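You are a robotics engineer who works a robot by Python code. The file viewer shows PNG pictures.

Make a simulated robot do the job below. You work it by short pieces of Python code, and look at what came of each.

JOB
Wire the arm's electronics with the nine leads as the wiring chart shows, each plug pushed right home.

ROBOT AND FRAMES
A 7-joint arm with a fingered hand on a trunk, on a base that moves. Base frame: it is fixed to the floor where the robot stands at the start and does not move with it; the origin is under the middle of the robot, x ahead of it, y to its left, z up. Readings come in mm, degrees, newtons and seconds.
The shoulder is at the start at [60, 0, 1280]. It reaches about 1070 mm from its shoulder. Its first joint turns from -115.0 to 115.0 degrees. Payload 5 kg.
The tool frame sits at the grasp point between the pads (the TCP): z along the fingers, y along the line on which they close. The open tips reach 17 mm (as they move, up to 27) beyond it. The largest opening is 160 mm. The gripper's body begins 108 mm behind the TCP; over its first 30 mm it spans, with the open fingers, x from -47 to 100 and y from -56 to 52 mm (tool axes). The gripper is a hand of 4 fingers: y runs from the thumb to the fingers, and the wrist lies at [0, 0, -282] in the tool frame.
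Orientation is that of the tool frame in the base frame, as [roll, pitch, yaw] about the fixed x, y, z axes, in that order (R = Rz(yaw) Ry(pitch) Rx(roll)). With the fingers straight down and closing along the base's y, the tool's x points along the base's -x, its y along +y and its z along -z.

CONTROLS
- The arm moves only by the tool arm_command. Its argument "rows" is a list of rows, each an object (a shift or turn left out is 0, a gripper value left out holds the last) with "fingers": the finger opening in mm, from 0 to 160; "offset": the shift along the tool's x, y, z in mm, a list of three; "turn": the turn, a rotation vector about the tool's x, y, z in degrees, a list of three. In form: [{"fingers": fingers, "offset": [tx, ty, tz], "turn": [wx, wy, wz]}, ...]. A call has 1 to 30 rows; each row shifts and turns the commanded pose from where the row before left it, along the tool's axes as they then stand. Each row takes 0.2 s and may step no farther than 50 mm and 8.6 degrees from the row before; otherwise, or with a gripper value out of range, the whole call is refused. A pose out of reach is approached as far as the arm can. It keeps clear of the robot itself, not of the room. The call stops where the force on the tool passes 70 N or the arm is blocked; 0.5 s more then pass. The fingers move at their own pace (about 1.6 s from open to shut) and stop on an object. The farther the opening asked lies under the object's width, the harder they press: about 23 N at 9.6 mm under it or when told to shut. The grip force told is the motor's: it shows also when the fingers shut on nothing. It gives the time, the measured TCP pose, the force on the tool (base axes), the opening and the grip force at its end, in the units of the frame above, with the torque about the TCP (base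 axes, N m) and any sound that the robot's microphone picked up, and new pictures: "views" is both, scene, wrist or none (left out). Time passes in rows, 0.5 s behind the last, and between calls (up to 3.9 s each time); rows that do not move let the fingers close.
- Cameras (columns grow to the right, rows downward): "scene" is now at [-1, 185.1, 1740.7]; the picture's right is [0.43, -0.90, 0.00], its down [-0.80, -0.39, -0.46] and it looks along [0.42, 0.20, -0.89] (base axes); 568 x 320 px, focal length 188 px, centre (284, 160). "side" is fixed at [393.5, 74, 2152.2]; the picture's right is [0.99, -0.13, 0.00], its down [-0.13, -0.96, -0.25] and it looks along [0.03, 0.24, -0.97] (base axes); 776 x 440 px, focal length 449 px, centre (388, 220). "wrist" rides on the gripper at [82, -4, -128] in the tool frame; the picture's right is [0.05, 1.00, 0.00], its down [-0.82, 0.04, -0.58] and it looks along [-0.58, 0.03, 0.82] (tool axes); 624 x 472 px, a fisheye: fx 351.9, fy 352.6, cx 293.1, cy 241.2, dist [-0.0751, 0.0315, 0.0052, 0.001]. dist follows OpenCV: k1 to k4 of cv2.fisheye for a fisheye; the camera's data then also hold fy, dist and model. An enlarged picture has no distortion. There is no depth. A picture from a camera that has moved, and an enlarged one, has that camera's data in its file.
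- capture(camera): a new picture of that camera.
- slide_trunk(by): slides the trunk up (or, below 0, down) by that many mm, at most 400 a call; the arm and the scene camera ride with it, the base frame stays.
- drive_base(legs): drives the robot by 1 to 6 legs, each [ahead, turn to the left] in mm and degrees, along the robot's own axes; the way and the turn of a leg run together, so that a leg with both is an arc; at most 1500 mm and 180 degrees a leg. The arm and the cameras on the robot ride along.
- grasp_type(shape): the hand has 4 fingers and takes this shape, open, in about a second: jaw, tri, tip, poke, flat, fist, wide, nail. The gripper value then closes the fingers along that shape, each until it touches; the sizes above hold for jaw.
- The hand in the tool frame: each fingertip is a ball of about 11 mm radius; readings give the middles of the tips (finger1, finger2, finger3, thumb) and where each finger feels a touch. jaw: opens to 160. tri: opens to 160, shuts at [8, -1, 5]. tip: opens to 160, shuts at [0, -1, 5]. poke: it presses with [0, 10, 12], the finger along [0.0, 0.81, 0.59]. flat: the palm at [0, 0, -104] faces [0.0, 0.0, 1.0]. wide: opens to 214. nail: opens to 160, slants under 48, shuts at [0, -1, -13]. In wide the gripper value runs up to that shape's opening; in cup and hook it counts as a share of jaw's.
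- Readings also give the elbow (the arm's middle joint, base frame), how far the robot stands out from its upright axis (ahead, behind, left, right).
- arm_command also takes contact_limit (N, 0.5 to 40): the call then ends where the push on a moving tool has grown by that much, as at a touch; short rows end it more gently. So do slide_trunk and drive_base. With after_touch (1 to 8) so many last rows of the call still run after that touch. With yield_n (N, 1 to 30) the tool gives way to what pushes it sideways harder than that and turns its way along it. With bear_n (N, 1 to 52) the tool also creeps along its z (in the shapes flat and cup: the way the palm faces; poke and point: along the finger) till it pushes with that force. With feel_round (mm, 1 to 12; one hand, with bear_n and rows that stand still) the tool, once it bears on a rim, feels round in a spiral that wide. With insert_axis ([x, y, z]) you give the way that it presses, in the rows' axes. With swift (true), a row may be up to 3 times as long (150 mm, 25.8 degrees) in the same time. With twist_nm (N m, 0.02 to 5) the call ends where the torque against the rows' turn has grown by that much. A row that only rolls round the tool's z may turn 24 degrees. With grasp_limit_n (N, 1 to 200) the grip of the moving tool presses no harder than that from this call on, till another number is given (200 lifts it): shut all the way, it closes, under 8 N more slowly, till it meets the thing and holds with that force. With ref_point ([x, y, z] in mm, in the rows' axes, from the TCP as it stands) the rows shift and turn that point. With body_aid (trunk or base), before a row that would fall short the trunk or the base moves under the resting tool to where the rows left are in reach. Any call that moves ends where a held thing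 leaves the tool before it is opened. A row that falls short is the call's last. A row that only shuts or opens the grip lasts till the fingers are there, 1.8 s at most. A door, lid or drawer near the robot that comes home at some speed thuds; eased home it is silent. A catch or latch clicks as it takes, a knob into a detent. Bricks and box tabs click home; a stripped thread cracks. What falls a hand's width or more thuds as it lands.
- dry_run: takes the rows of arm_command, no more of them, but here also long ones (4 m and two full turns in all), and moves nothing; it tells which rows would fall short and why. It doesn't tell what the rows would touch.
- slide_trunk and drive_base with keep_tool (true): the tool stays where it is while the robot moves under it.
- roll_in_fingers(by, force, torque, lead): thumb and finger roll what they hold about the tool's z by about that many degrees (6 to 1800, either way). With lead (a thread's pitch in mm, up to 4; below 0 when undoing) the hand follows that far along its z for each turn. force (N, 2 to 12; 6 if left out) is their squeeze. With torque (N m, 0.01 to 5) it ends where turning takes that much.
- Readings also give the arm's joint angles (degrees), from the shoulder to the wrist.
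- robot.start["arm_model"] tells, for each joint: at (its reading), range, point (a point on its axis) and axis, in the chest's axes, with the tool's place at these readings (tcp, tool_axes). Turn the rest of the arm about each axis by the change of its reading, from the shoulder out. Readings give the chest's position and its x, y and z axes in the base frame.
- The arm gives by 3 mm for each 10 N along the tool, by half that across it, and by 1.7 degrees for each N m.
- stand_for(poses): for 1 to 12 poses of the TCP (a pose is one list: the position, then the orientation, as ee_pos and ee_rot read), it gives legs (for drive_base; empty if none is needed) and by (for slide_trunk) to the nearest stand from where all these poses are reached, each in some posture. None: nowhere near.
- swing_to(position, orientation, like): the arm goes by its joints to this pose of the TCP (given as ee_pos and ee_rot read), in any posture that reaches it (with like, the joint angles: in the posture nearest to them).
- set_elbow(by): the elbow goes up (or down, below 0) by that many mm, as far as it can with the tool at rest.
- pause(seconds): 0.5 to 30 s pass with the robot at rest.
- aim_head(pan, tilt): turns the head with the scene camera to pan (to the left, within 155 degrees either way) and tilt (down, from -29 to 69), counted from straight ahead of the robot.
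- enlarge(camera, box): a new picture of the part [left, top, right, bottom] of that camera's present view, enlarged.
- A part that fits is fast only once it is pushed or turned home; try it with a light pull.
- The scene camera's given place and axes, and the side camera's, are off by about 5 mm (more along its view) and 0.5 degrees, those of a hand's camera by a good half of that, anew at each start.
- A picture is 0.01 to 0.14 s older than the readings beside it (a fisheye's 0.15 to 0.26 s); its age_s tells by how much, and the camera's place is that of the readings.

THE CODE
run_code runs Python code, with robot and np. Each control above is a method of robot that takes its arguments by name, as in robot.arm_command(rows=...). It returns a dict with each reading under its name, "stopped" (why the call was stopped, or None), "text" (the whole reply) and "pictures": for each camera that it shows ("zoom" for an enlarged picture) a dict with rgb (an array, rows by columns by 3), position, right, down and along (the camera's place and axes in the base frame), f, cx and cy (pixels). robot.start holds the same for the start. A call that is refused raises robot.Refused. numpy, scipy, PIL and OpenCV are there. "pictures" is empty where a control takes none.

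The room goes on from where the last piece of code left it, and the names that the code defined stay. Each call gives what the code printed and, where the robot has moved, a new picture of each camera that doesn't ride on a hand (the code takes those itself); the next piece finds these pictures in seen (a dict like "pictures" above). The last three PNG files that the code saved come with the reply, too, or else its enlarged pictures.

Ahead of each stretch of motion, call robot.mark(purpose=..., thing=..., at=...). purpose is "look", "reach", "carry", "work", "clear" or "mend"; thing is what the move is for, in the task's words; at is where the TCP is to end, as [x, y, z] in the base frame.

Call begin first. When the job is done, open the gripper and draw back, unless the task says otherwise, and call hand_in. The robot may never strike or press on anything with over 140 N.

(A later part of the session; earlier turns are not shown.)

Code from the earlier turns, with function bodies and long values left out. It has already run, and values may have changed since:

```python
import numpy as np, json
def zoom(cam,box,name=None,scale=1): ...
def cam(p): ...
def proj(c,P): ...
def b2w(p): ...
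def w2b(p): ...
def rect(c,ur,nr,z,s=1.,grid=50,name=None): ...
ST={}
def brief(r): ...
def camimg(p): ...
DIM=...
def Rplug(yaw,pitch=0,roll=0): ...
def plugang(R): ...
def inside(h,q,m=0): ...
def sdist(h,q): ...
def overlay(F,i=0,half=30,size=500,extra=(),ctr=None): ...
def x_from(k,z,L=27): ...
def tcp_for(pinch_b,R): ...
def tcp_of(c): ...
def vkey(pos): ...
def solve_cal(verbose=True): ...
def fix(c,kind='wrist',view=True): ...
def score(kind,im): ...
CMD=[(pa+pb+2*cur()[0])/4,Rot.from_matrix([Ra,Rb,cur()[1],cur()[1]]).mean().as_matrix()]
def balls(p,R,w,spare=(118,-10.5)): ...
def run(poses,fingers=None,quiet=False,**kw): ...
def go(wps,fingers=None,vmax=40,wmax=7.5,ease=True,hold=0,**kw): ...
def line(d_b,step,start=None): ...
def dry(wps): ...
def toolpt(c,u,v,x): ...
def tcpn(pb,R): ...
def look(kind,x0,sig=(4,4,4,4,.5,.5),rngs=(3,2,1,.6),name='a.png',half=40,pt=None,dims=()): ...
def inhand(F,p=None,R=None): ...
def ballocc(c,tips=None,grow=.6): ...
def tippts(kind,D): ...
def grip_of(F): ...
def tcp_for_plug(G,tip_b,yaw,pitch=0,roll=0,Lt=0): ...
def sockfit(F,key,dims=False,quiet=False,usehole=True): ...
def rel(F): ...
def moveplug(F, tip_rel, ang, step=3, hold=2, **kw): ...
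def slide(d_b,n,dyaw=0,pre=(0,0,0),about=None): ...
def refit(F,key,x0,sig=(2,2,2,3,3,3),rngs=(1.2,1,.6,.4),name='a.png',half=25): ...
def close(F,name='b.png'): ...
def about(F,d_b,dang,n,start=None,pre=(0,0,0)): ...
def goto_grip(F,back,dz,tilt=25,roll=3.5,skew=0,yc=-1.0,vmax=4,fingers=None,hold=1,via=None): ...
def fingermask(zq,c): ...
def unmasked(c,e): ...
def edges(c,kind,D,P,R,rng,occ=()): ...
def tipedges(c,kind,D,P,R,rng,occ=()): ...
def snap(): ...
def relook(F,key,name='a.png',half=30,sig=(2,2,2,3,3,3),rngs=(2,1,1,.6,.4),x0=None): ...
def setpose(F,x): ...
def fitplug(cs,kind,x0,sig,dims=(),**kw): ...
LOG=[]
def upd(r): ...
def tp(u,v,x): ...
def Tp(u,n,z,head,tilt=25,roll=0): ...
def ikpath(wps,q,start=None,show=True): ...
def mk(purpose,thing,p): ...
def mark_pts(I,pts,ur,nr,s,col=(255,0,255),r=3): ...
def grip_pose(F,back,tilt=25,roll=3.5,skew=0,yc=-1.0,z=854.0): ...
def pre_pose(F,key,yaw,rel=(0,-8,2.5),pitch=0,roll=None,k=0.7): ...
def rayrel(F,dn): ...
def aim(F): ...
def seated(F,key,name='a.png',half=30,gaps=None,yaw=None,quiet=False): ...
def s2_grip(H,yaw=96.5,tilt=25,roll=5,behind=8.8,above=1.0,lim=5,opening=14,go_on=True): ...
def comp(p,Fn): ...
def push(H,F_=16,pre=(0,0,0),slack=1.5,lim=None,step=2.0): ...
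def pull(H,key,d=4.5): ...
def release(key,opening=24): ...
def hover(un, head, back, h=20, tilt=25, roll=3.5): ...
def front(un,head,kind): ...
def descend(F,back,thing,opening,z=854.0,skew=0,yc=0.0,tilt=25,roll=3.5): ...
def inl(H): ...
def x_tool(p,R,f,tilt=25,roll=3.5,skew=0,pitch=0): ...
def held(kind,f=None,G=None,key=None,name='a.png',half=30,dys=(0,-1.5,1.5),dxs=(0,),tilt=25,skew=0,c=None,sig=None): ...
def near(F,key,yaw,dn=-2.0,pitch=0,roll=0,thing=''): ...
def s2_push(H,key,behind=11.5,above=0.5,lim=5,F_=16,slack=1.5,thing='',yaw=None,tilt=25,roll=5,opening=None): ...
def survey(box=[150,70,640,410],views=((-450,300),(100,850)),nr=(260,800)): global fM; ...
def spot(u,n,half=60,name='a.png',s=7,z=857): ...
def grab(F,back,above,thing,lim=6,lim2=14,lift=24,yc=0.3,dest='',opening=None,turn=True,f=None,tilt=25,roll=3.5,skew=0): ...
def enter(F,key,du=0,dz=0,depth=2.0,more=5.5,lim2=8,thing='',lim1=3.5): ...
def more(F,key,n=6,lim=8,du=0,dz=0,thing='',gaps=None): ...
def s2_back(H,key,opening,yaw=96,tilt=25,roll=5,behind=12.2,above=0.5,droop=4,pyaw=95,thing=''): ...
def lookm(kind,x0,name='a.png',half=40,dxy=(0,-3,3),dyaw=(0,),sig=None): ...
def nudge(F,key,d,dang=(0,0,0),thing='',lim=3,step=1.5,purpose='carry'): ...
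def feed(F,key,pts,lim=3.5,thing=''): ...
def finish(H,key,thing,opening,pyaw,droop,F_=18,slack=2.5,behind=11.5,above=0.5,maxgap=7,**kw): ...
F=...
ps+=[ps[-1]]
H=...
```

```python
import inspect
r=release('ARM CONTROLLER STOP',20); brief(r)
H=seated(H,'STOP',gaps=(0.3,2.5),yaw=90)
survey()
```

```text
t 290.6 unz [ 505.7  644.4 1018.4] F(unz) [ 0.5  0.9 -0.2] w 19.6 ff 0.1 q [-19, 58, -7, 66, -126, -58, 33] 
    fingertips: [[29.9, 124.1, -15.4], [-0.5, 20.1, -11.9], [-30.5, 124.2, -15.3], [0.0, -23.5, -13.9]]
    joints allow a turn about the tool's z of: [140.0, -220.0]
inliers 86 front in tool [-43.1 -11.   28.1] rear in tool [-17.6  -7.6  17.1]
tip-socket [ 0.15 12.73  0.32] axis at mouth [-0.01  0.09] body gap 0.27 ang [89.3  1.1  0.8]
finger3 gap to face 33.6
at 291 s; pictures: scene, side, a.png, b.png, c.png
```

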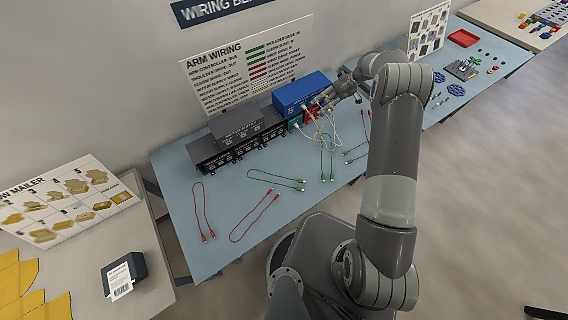

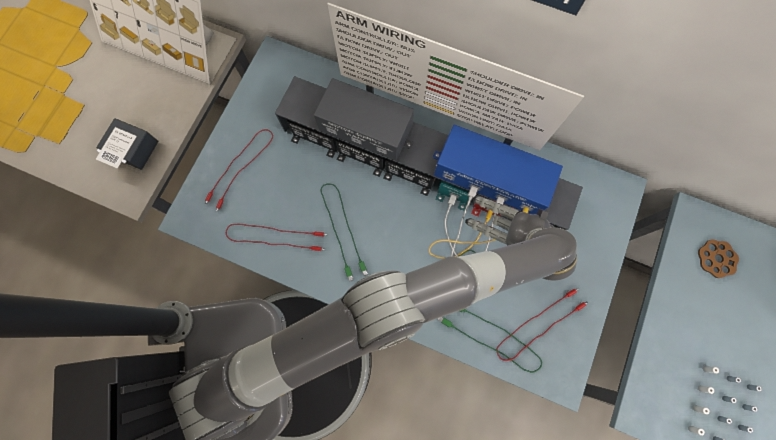

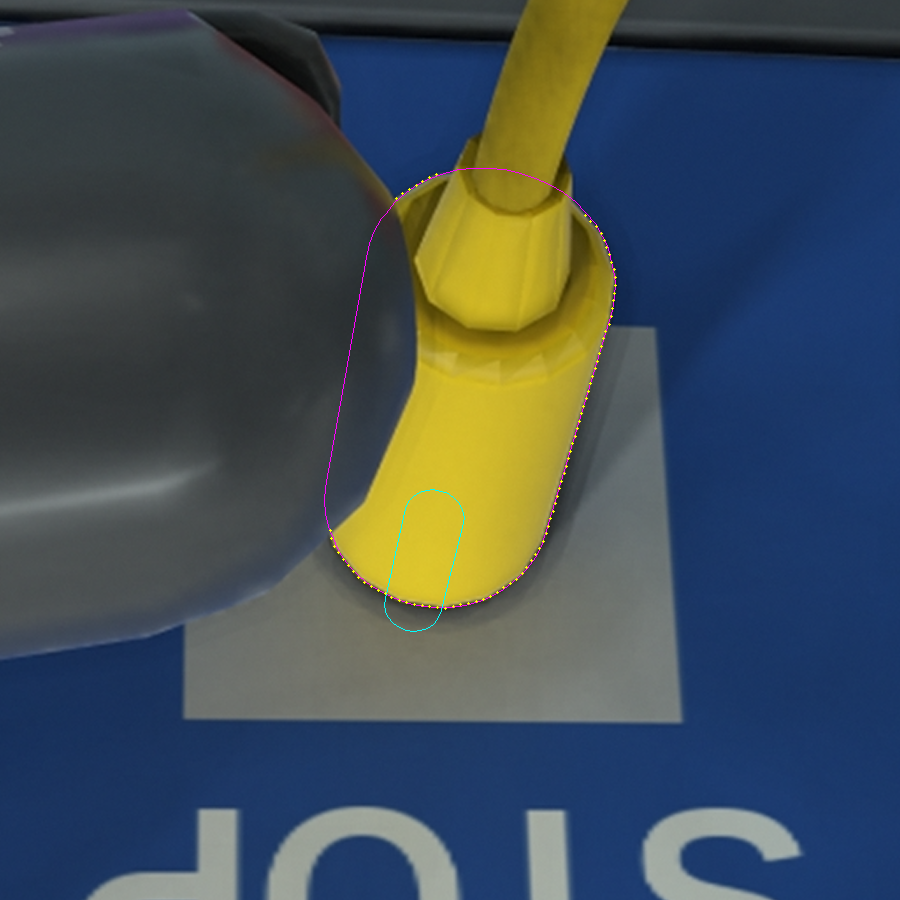

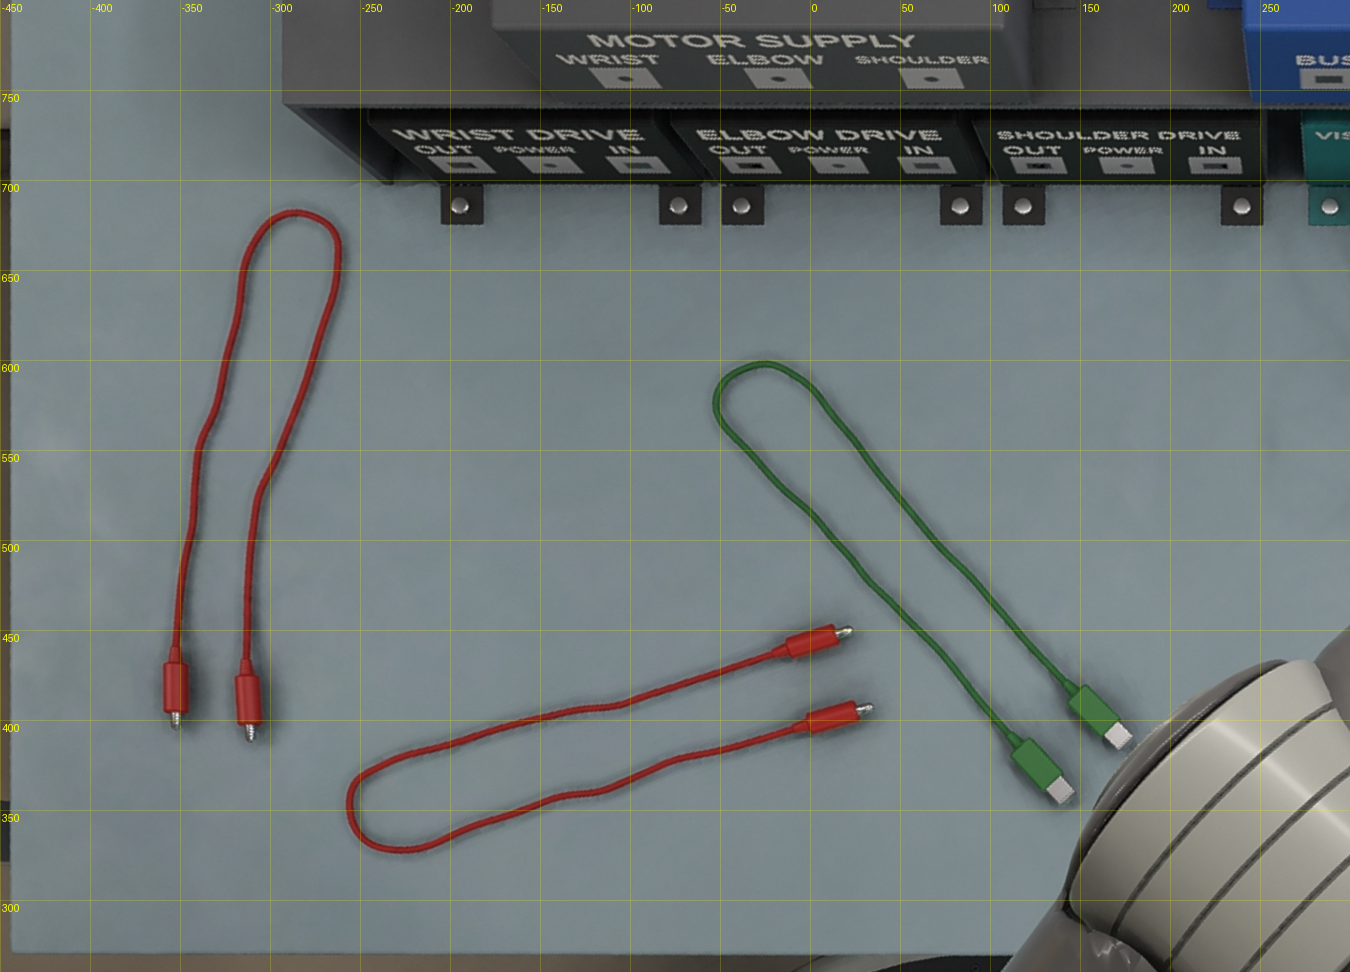

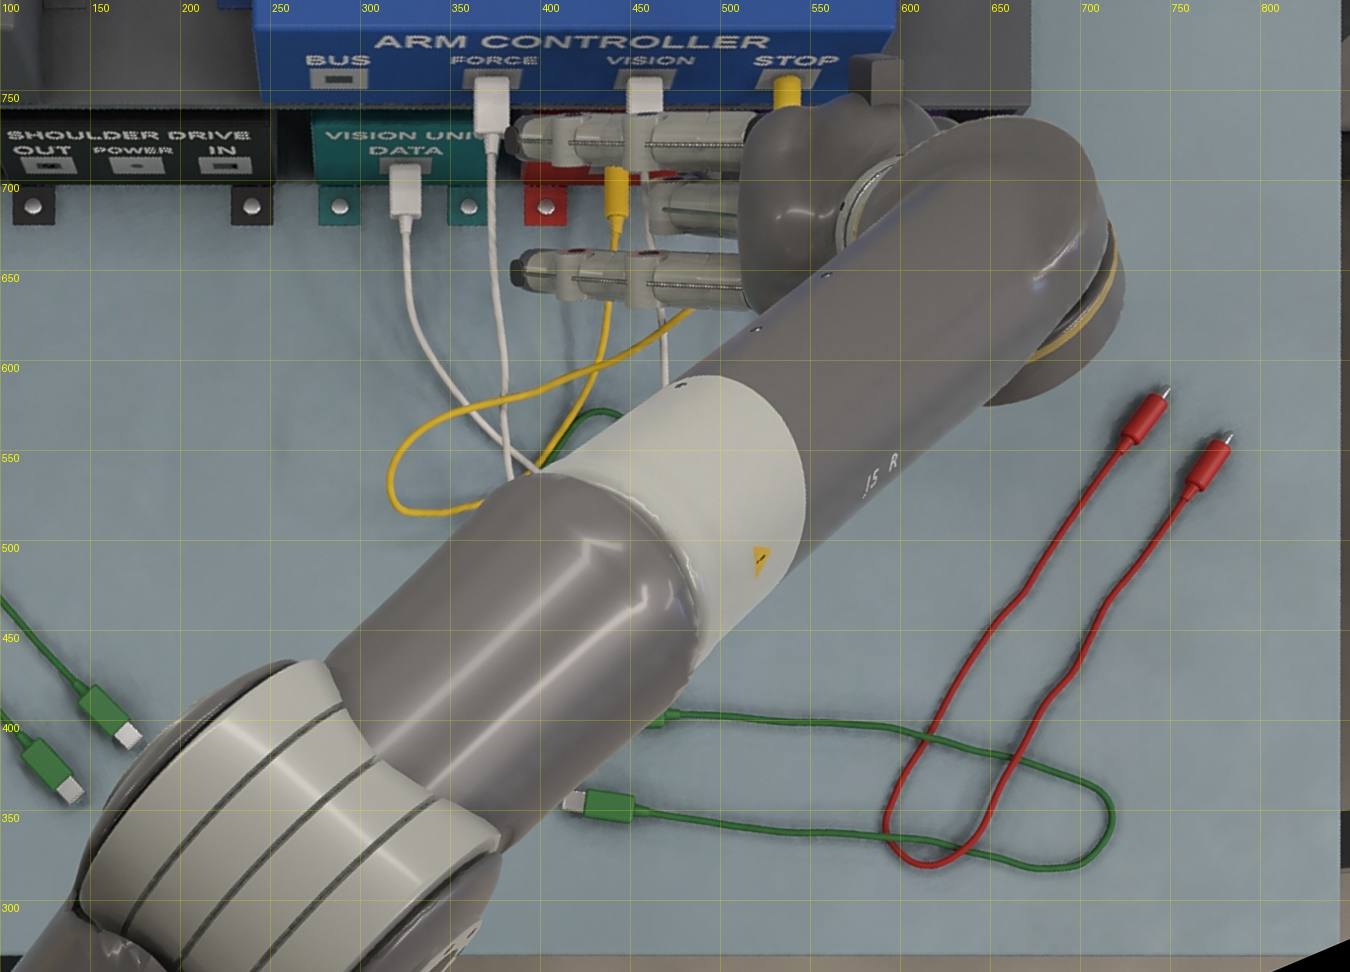

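```python
def sspot(ur,nr,name='a.png',s=3,z=857,grid=20):
    c0=fix(cam(robot.capture(camera='scene')['pictures']['scene']),'scene')
    q=proj(c0,b2w(np.array([[u,n,z] for u in ur for n in nr],float))); lo,hi=q.min(0)-2,q.max(0)+2
    zc=fix(camimg(zoom('scene',[lo[0],lo[1],hi[0]+1,hi[1]+1])),'scene'); rect(zc,ur,nr,z,s,grid,name); return zc
zc=sspot((200,560),(280,640),'a.png',3)
zc2=sspot((220,360),(290,430),'b.png',6,grid=10)
hv=hover((265,357),242,23)
w=[Tp(470,560,1060,120,25,5),Tp(350,420,1000,200,25,4),Tp(272,368,910,242,25,3.5),hv]
dry(w); ikpath(w,np.array(ST['joint angles']))
```

```text
every row is in reach

end [-29.0, 53.0, 0.0, 105.0, -171.0, -55.0, -72.0] e 0.000 | q5 -171.0 -129.0 q6 -82.0 -55.0 q7 -72.0 28.0 maxstep 6.0
at 291 s; pictures: scene, side, a.png, b.png
```

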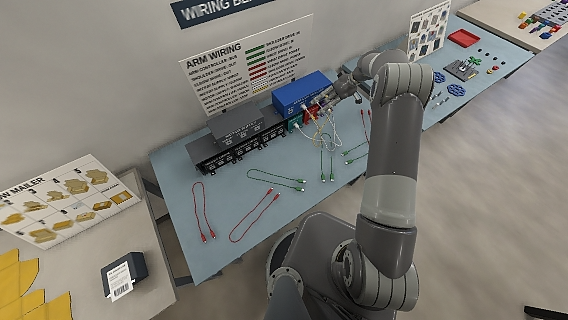

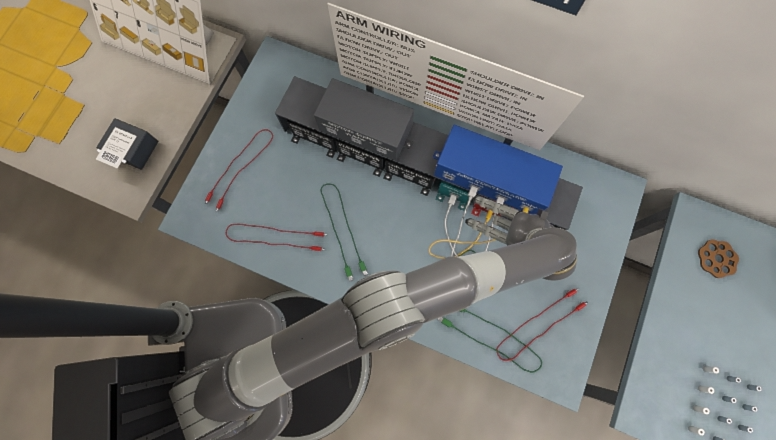

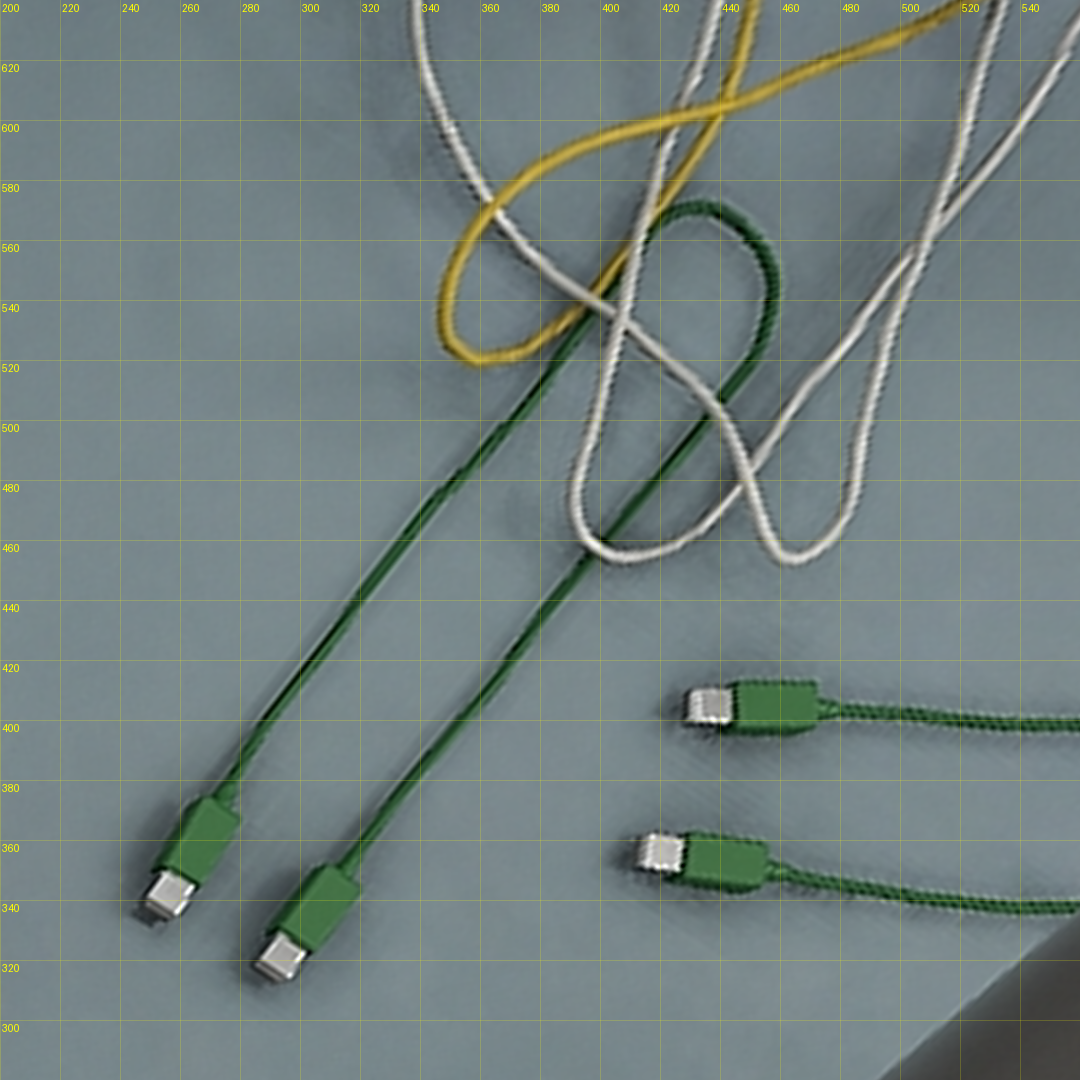

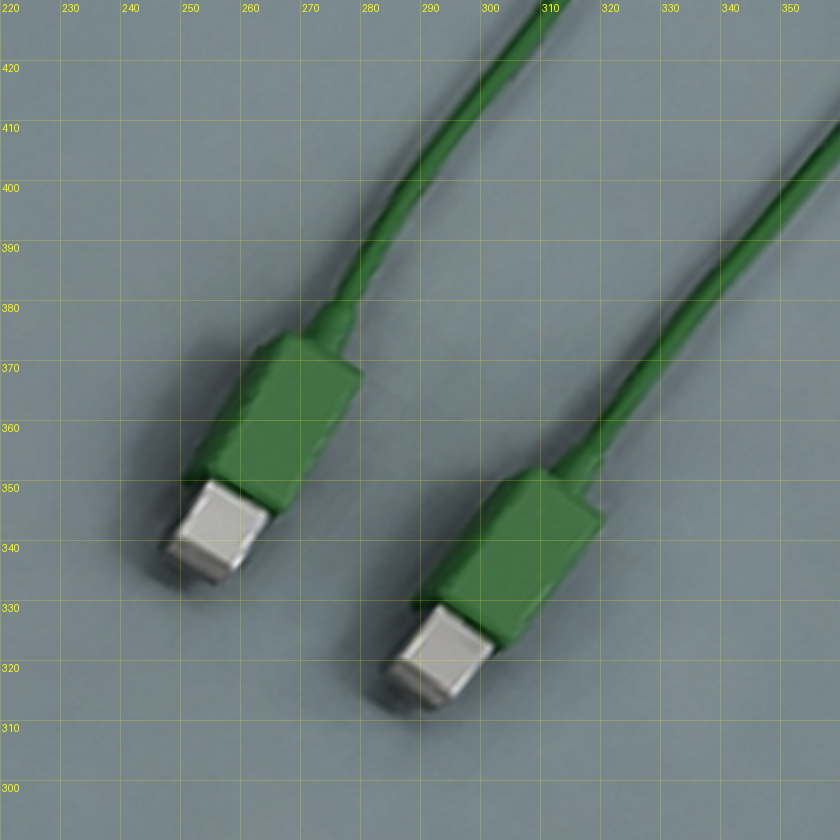

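```python
print([j['range'] for j in robot.start['arm_model']['joints']] if 'joints' in robot.start['arm_model'] else '')
hv=hover((265,357.5),241,23)
w=[Tp(480,585,1055,112,25,5),Tp(360,430,1010,195,25,4),Tp(272,368,912,241,25,3.5),hv]
mk('reach','green lead, plug for SHOULDER DRIVE IN',hv[0])
r=go(w,fingers=26,vmax=40,hold=2)
F=lookm('G',front((265,357.5),241,'G'))
```

```text
t 295.7 unz [271.  367.7 874.3] F(unz) [-0.2 -0.  -0.1] w 25.4 ff 0.1 q [-49, 57, -24, 104, -142, -58, -93] 
    mean force: [0.05, 0.3, -0.32]
    fingertips: [[29.9, 124.1, -15.4], [1.1, 23.3, -12.1], [-30.5, 124.2, -15.3], [0.5, -25.9, -14.3]]
    joints allow a turn about the tool's z of: [280.0, -90.0]
    err [0.7 0.5 0.3] [-0.06 -0.01 -0.23] rows 24 M [0.01 0.02 0.  ]
inl 161 x [258.5 345.6 857.3 239.4  -0.1  -0.4] tcp [270.7 368.1 873.9] back 25.7 y at grip -0.1
at 296 s; pictures: scene, side, a.png
```

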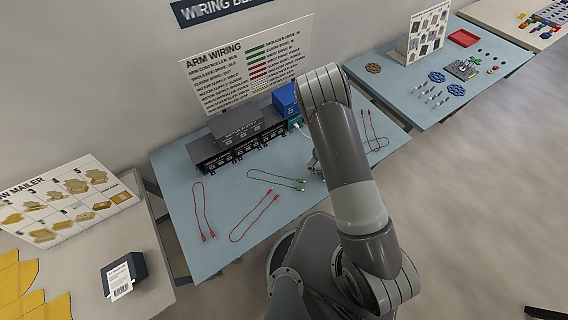

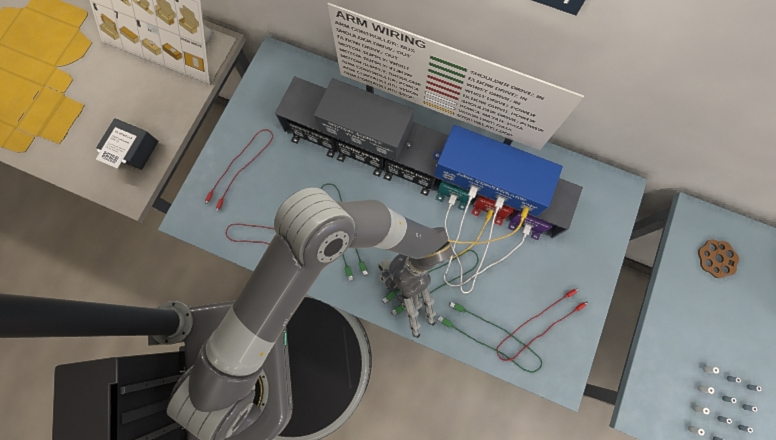

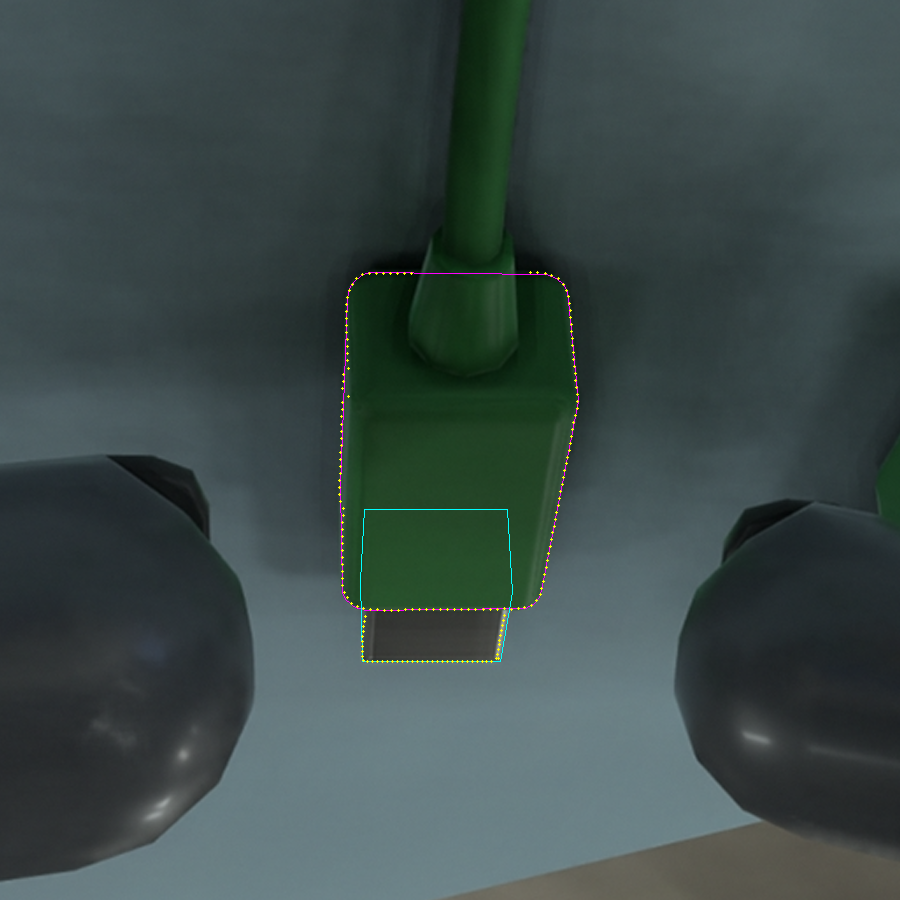

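```python
F0=F
H=fitplug(F['cs'],'G',F['x'],(2,2,.3,3,1,.7),dims=('Wt','Lt','Lc','ch'),rngs=(1,.6,.4),occ=ballocc(F['c'])); print({k:round(float(v),2) for k,v in H['D'].items()})
TH='green lead, plug for SHOULDER DRIVE IN'
F=descend(F,23.5,TH,24)
```

```text
G fit [258.39 345.64 857.27 239.17  -0.09  -0.51  10.83  12.    11.03   1.  ] sd [0.16 0.3  0.19 0.14 0.4  0.33 0.15 2.   0.22 2.  ] n 179 med 0.24
{'L': 28.0, 'W': 16.0, 'H': 13.0, 'r': 2.0, 'Lt': 12.0, 'Wt': 10.83, 'Ht': 8.0, 'Lc': 11.03, 'ch': 1.0}
t 297.4 unz [270.2 365.5 855.9] F(unz) [0.3 0.8 0.6] w 24.2 ff 0.0 q [-48, 60, -24, 103, -141, -57, -92] STOP:stopped in row 6: the force on the tool changed by as much as was asked; the commanded pose now lies on the row's line, as far along as the tool got
    fingertips: [[29.9, 124.1, -15.4], [0.1, 22.5, -12.4], [-30.5, 124.2, -15.3], [-0.5, -24.3, -13.9]]
    touch: [-, [3.3, 40.0, -7.3], -, -]
    joints allow a turn about the tool's z of: [280.0, -90.0]
    stopped in row 6: the force on the tool changed by as much as was asked; the commanded pose now lies on the row's line, as far along as the tool got
    err [0.2 0.6 2. ] [-0.03 -0.13 -0.11] rows 6 M [ 0.01 -0.    0.04]
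G fit [257.23 344.75 857.52 239.34   0.12  -0.28] sd [0.17 0.31 0.18 0.14 0.21 0.29] n 176 med 0.34
tcp cam [269.2 366.3 855.9] front in tool [-23.1   0.8   9. ] axis in tool [-0.908 -0.001  0.42 ]
back 24.7 y at grip 0.8 axis above tcp 1.7
at 297 s; pictures: scene, side, a.png
```

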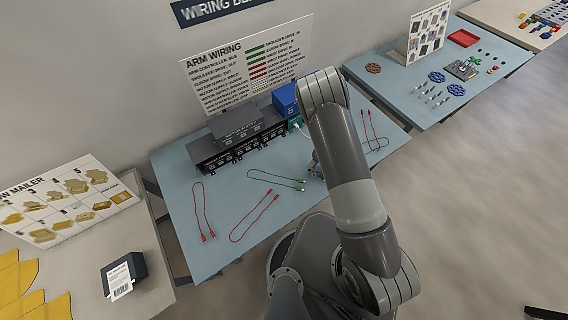

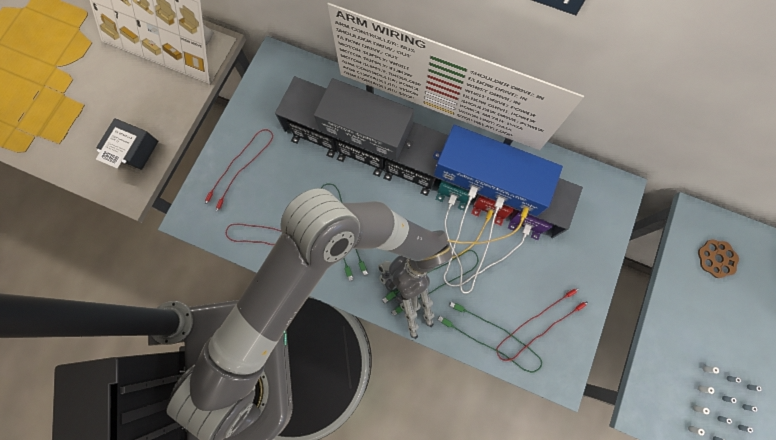

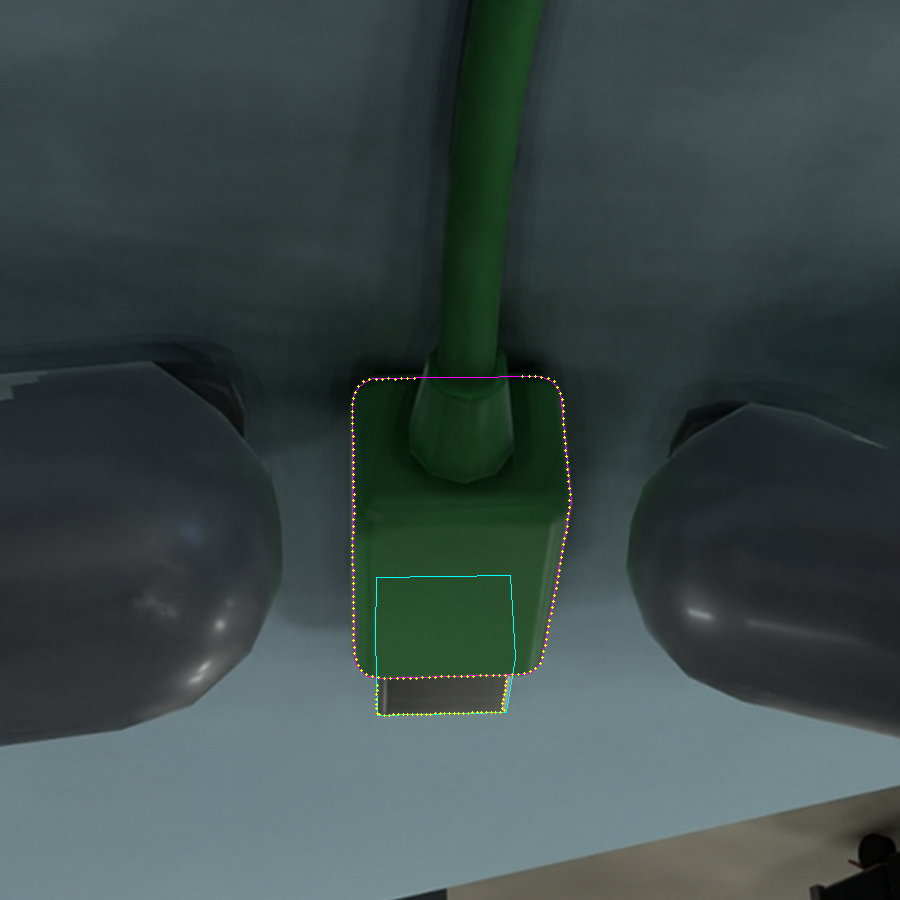

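```python
last=None
for L in LOG:
    if 'touch' in L and L.get('finger_force',0)>4:
        s=(round(L['gripper_width']),round(L['finger_force']/3))
        if s!=last: print(L['t'],L['gripper_width'],L['finger_force'],L['fingertips'][1::2],L['touch'])
        last=s
```

```text
102.5 0.0 23.4 [[-0.5, 9.9, -11.4], [-0.4, -12.8, -14.0]] [None, [-4.7, 2.8, -3.1], None, [-6.5, -6.3, -2.8]]
103.7 0.0 22.4 [[-0.6, 9.2, -11.6], [0.0, -11.7, -13.4]] [None, [-3.9, 1.9, -4.2], None, [-5.9, -3.7, -2.8]]
119.0 6.1 7.8 [[0.3, 13.0, -11.9], [0.4, -16.9, -13.5]] [[34.2, 118.0, -1.9], [-1.1, 4.6, -4.2], None, [-0.7, -8.3, -4.0]]
119.9 4.9 6.7 [[0.3, 13.0, -11.9], [0.5, -15.8, -13.9]] [[33.0, 105.9, 6.8], [-1.0, 4.7, -3.2], None, [-0.3, -7.5, -3.9]]
120.8 4.0 7.2 [[-0.2, 12.3, -11.3], [0.5, -15.8, -13.9]] [None, [-1.2, 5.6, -4.6], None, [-0.7, -6.8, -3.5]]
125.8 3.2 6.3 [[-0.2, 12.3, -11.3], [0.8, -15.2, -12.9]] [None, [-0.7, 5.2, -3.2], None, [-0.9, -7.3, -3.0]]
129.1 3.2 14.9 [[-0.2, 12.3, -11.3], [0.8, -15.2, -12.9]] [None, [-0.8, 5.4, -2.2], None, [-1.0, -6.6, -2.8]]
140.5 0.0 5.3 [[0.4, 9.2, -11.3], [0.2, -14.8, -14.0]] [None, [-1.8, 0.3, -9.9], None, [-1.0, -4.6, -10.3]]
157.8 9.0 6.0 [[0.0, 14.4, -11.3], [0.1, -18.4, -13.4]] [[33.9, 118.9, -2.3], [-3.5, 7.3, -2.2], None, [-3.9, -10.4, -1.6]]
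159.6 7.8 13.9 [[-0.1, 14.4, -11.9], [0.1, -17.8, -13.8]] [None, [-5.1, 7.1, -2.3], None, [-4.2, -9.8, -1.4]]
166.1 7.3 14.0 [[-0.1, 14.4, -11.9], [0.1, -17.8, -13.8]] [None, [-4.0, 6.8, -2.2], None, [-5.3, -10.3, -1.8]]
175.3 0.3 5.0 [[0.1, 10.2, -11.5], [0.4, -12.9, -14.2]] [None, [-2.5, 0.5, -9.8], None, [-2.6, -4.4, -10.7]]
178.6 0.9 5.4 [[0.8, 9.5, -12.0], [0.4, -12.9, -14.2]] [None, [-1.7, 1.1, -10.4], None, [-8.0, -10.3, -8.7]]
180.1 0.0 5.2 [[0.1, 8.8, -10.8], [0.0, -14.2, -13.4]] [None, [-4.2, 0.3, -9.4], None, [-2.8, -4.8, -9.8]]
191.8 8.9 6.7 [[-0.1, 15.5, -11.0], [-0.4, -18.2, -13.9]] [[33.8, 120.7, -2.4], [-4.4, 7.2, -1.5], None, [-4.3, -8.6, -1.8]]
194.4 7.6 13.9 [[-0.1, 15.5, -11.0], [0.1, -17.9, -12.1]] [None, [-3.6, 8.1, -0.8], None, [-4.1, -8.9, -2.2]]
203.8 7.0 14.0 [[0.2, 13.7, -10.9], [0.1, -17.9, -12.1]] [None, [-5.0, 6.1, -1.8], None, [-2.4, -9.8, -1.6]]
208.1 0.0 4.6 [[-0.5, 8.9, -11.4], [0.4, -14.7, -13.1]] [None, [-2.3, -0.7, -9.4], None, [-1.6, -4.9, -9.5]]
210.5 0.9 5.8 [[-0.3, 9.4, -12.4], [0.4, -14.7, -13.1]] [None, [-0.9, 0.0, -11.5], None, [-8.0, -9.9, -9.1]]
211.8 0.0 5.1 [[-0.1, 7.4, -11.0], [0.4, -14.7, -13.1]] [None, [-2.0, -0.4, -9.8], None, [-2.8, -6.6, -8.1]]
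226.7 10.2 6.2 [[-0.1, 13.9, -12.1], [-0.2, -18.4, -14.0]] [[33.4, 116.7, -1.1], [-5.9, 6.3, -3.4], None, [-2.3, -9.8, -3.4]]
229.0 8.5 6.3 [[-0.1, 13.9, -12.1], [-0.3, -18.2, -13.7]] [None, [-4.8, 6.8, -2.2], None, [-2.6, -10.3, -3.1]]
231.8 8.6 7.0 [[-0.1, 13.9, -12.1], [0.3, -18.4, -14.2]] [None, [-5.0, 7.8, -2.5], None, [-3.5, -10.3, -1.9]]
236.0 8.5 10.8 [[-0.1, 13.9, -12.1], [0.3, -18.4, -14.2]] [None, [-3.9, 6.7, -2.5], None, [-2.3, -10.1, -1.5]]
238.2 8.3 14.1 [[-0.1, 13.9, -12.1], [0.3, -18.4, -14.2]] [None, [-3.8, 6.7, -1.9], None, [-1.3, -9.6, -2.3]]
242.7 1.0 4.9 [[0.1, 10.2, -12.0], [-0.7, -13.6, -13.6]] [None, [-3.2, 2.0, -11.0], None, [-1.4, -3.5, -11.4]]
246.4 0.2 4.9 [[0.2, 9.2, -10.6], [0.6, -14.0, -12.5]] [None, [-2.8, 1.0, -9.7], None, [-2.7, -5.3, -9.3]]
265.2 5.7 7.9 [[0.4, 11.8, -12.7], [0.6, -16.7, -14.1]] [None, [-2.3, 4.0, -5.7], None, [-2.1, -8.1, -4.4]]
267.8 3.7 6.9 [[-0.3, 12.2, -10.4], [-0.3, -16.6, -12.8]] [None, [-2.2, 4.2, -3.0], None, [0.3, -8.1, -3.0]]
272.7 2.5 7.4 [[0.1, 10.4, -10.9], [-0.3, -16.6, -12.8]] [None, [-1.0, 4.7, -3.2], None, [-2.0, -9.4, -2.1]]
277.1 2.6 6.5 [[0.1, 10.4, -10.9], [-0.3, -16.6, -12.8]] [None, [-0.8, 4.0, -2.8], None, [-1.7, -9.6, -1.9]]
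278.4 2.6 15.0 [[0.1, 10.4, -10.9], [-0.3, -16.6, -12.8]] [None, [0.3, 3.8, -2.1], None, [-0.4, -8.6, -1.8]]
283.8 0.9 4.5 [[0.0, 10.1, -11.9], [-0.6, -14.3, -13.9]] [None, [-3.3, 2.4, -9.7], None, [-1.6, -4.1, -9.8]]
286.8 1.5 5.4 [[0.0, 10.1, -11.9], [-0.4, -14.8, -13.5]] [None, [-1.2, 0.7, -11.4], None, [-5.5, -5.1, -6.6]]
288.1 0.0 4.5 [[0.0, 9.1, -11.6], [-0.4, -14.8, -13.5]] [None, [-4.8, 0.9, -8.0], None, [-3.1, -3.7, -10.7]]
at 297 s; pictures: none, as the robot has not moved
```

```python
DIM['G'].update(Wt=11.0,Lt=12.0,Lc=11.0,ch=0.8)
F['D'].update(DIM['G'])
F=grab(F,24,0.4,TH,lim=6,lim2=14,dest='')
```

```text
shift [ 0.1 -0.8  1.3]
down [270.2 364.5 857.1] [ 0.9 -0.1  0.1] None None
shut 7.7 6.0 [[29.6, 112.0, -5.4], [-0.2, 13.5, -10.9], [-29.4, 103.9, -0.8], [0.0, -18.7, -14.4]] [[34.1, 112.4, 1.3], [-1.2, 5.2, -1.8], None, [-0.6, -10.8, -1.8]]
t 302.0 unz [270.1 364.9 880.9] F(unz) [ 0.2 -0.8 -0.1] w 6.1 ff 5.9 q [-49, 56, -25, 105, -141, -59, -92] 
    fingertips: [[30.7, 96.1, 4.0], [-0.2, 13.5, -10.9], [-29.4, 94.8, 3.7], [0.3, -18.6, -14.0]]
    touch: [-, [-1.3, 6.9, -1.5], -, [-2.1, -10.0, -2.8]]
    joints allow a turn about the tool's z of: [280.0, -90.0]
    err [-0.2  0.3 -0.3] [-0.03 -0.13 -0.03] rows 3 M [-0.    0.02 -0.01]
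inl 84 x [ 255.4  344.4  879.9 -122.7    1.    -0.7] Lc 10.7 front in tool [-21.1  -2.3  10.5] axis in tool [-0.914 -0.036  0.405]
at 302 s; pictures: scene, side, a.png
```

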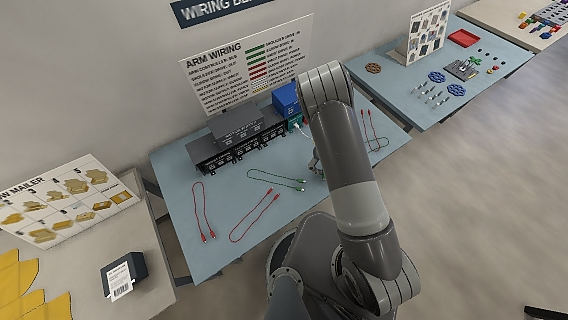

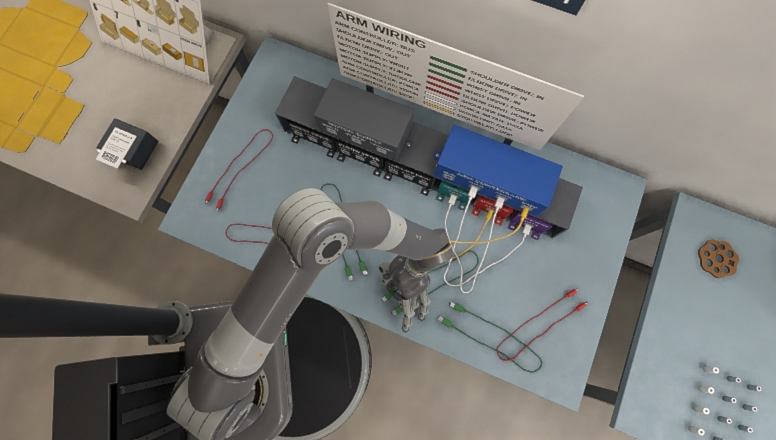

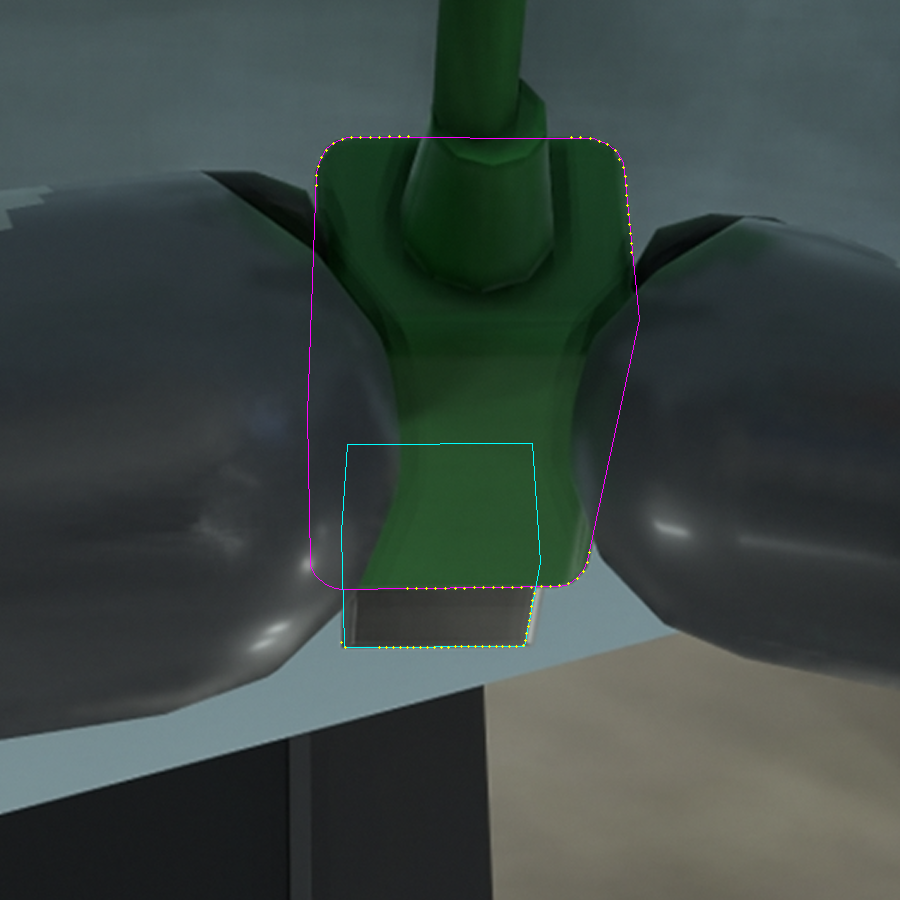

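```python
key='S_IN'
t,Rt=pre_pose(F,key,94,(1.5,-9,4.5),roll=0,k=0.3); tb=w2b(t); print(tb.round(1))
w=[Tp(262,400,925,205,25,3.5),Tp(240,500,935,140,25,3.5),(t+b2w([0,-35,12]),Rt),(t,Rt)]
dry(w); G=grip_of(F)
mk('carry',TH,t)
r=go(w,fingers=0,vmax=32,wmax=7,hold=3)
F=held('G',G=G,key=key,dys=(0,1,-1)); close(F)
```

```text
[229.9 653.4 892.4]
every row is in reach

t 307.4 unz [231.5 654.8 892.2] F(unz) [-0.   0.7  0.8] w 6.1 ff 6.4 q [-52, 56, -19, 98, -90, -33, 3] 
    mean force: [0.25, 0.2, -0.07]
    fingertips: [[30.3, 94.1, 5.2], [-0.2, 13.5, -10.9], [-29.7, 93.9, 5.0], [0.3, -18.6, -14.0]]
    touch: [-, [-1.8, 6.2, -1.4], -, [-1.6, -9.8, -1.7]]
    joints allow a turn about the tool's z of: [160.0, -170.0]
    err [ 1.6  1.4 -0.2] [ 0.1   0.39 -0.25] rows 26 M [-0.    0.02  0.03]
inl 69 x [231.6 678.5 891.2  94.9   0.3   0.7] Lc 10.8 front in tool [-21.2  -1.9  10.5] axis in tool [-0.916 -0.017  0.401]
socket S_IN [227.69 697.52 886.31  13.1    9.1 ] d [ 0.63 -0.39 -0.29] n 38 med 0.09
tip-socket [ 2.86 -7.1   4.99] axis at mouth [2.25 5.03] body gap 19.05 ang [94.9  0.3  0.7]
finger3 gap to face 12.5
sight error u,z [1.62 0.9 ] tip n -7.1
at 307 s; pictures: scene, side, a.png, b.png
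```

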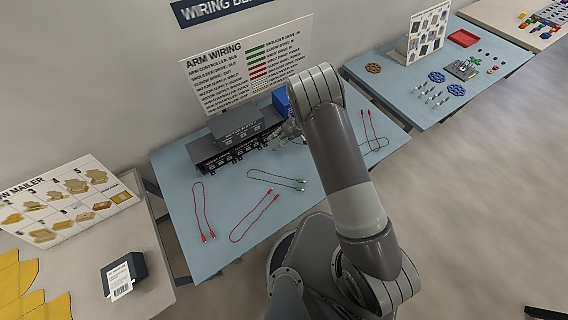

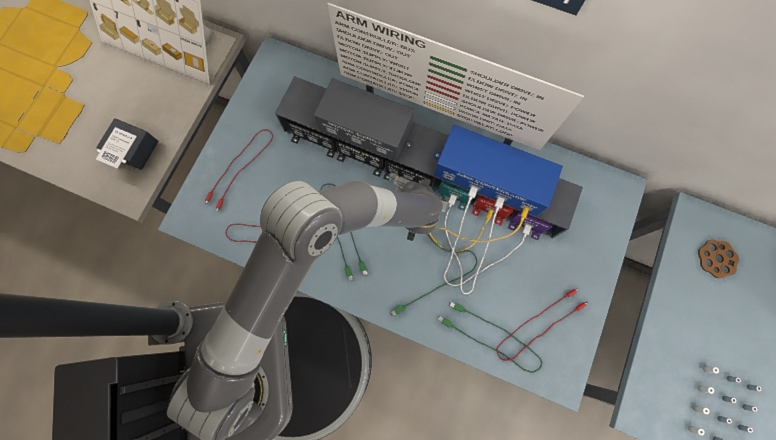

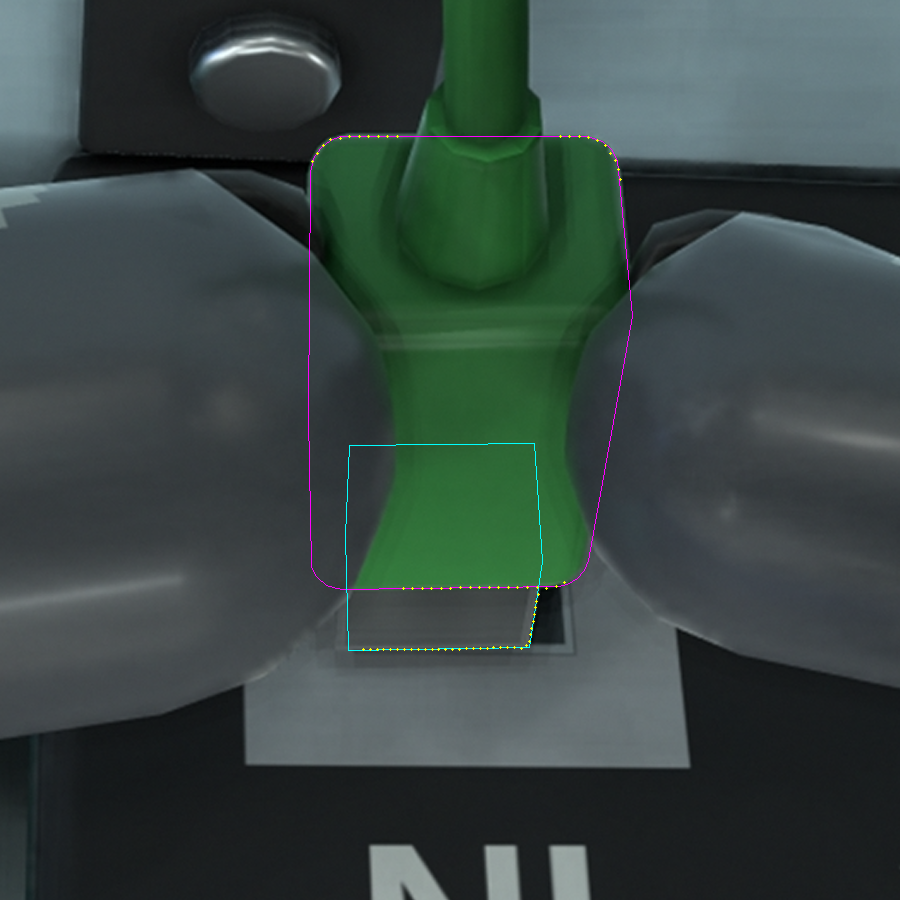

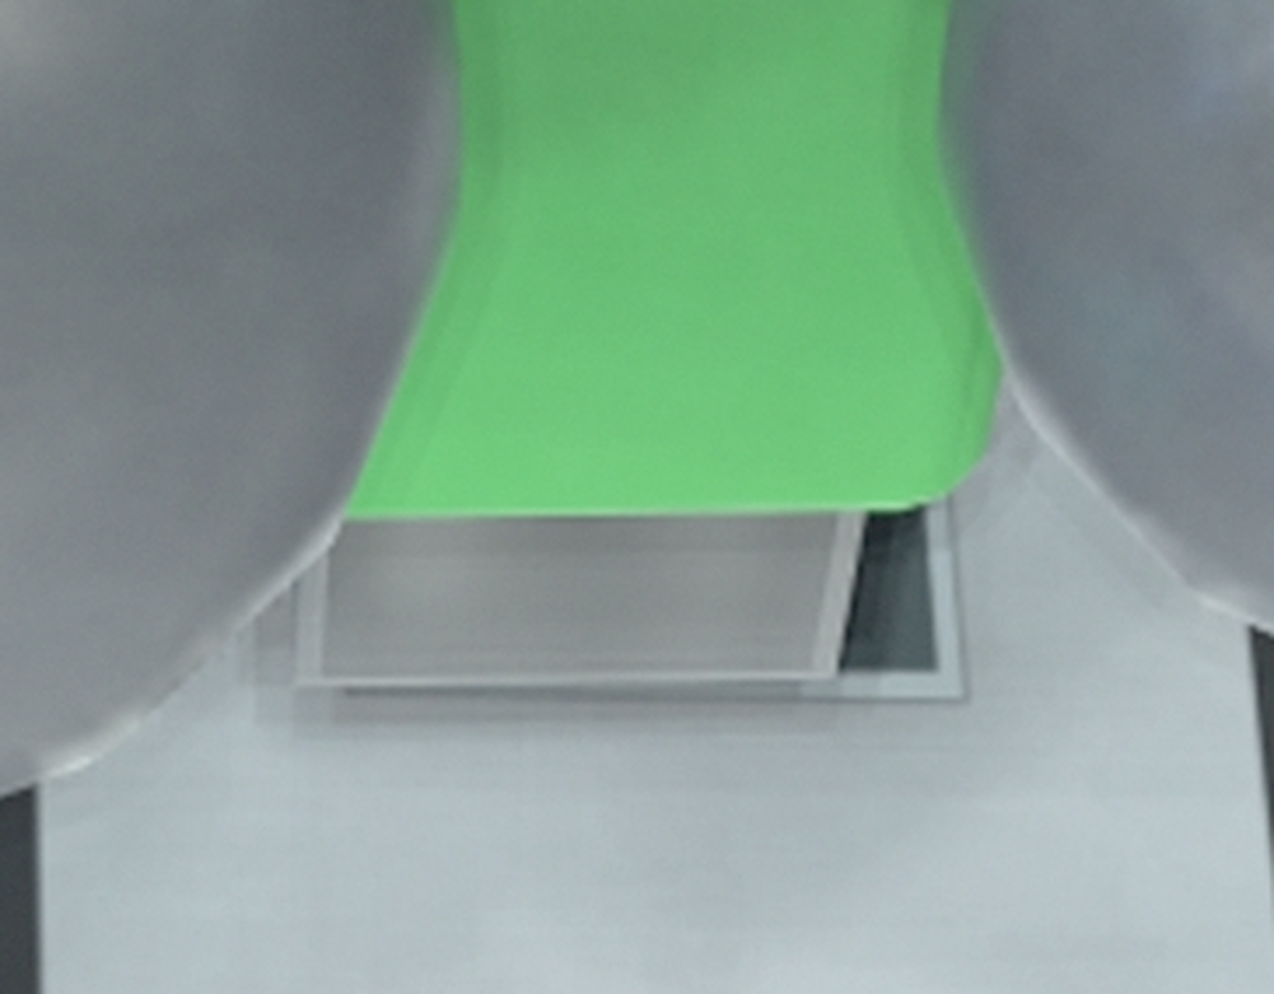

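```python
DIM['G'].update(Wt=11.4,ch=0.5)
F=near(F,key,95,dn=-3,thing=TH)
```

```text
t 308.6 unz [227.5 658.7 888.6] F(unz) [ 0.3 -0.1 -1.4] w 6.1 ff 5.9 q [-53, 56, -20, 98, -91, -33, 5] 
    mean force: [-0.27, -0.53, -0.04]
    fingertips: [[29.6, 94.6, 5.3], [-0.2, 13.5, -10.9], [-29.7, 93.9, 5.0], [0.3, -18.6, -14.0]]
    touch: [-, [-2.4, 5.6, -2.3], -, [-1.1, -10.2, -1.9]]
    joints allow a turn about the tool's z of: [160.0, -220.0]
    err [-0.2  1.2 -0.9] [-0.29  0.26 -0.36] rows 4 M [0.03 0.02 0.02]
inl 73 x [228.1 682.4 887.8  94.6  -0.7  -0.5] Lc 10.8 front in tool [-21.1  -2.2  10.5] axis in tool [-0.914 -0.026  0.405]
socket S_IN [227.   696.79 886.65  13.1    9.1 ] d [-0.06 -1.12  0.05] n 48 med 0.26
tip-socket [ 0.16 -2.41  0.98] axis at mouth [-0.03  0.95] body gap 14.38 ang [94.6 -0.7 -0.5]
finger3 gap to face 7.7
sight error u,z [-0.24 -0.61] tip n -2.4
at 309 s; pictures: scene, side, a.png, b.png
```

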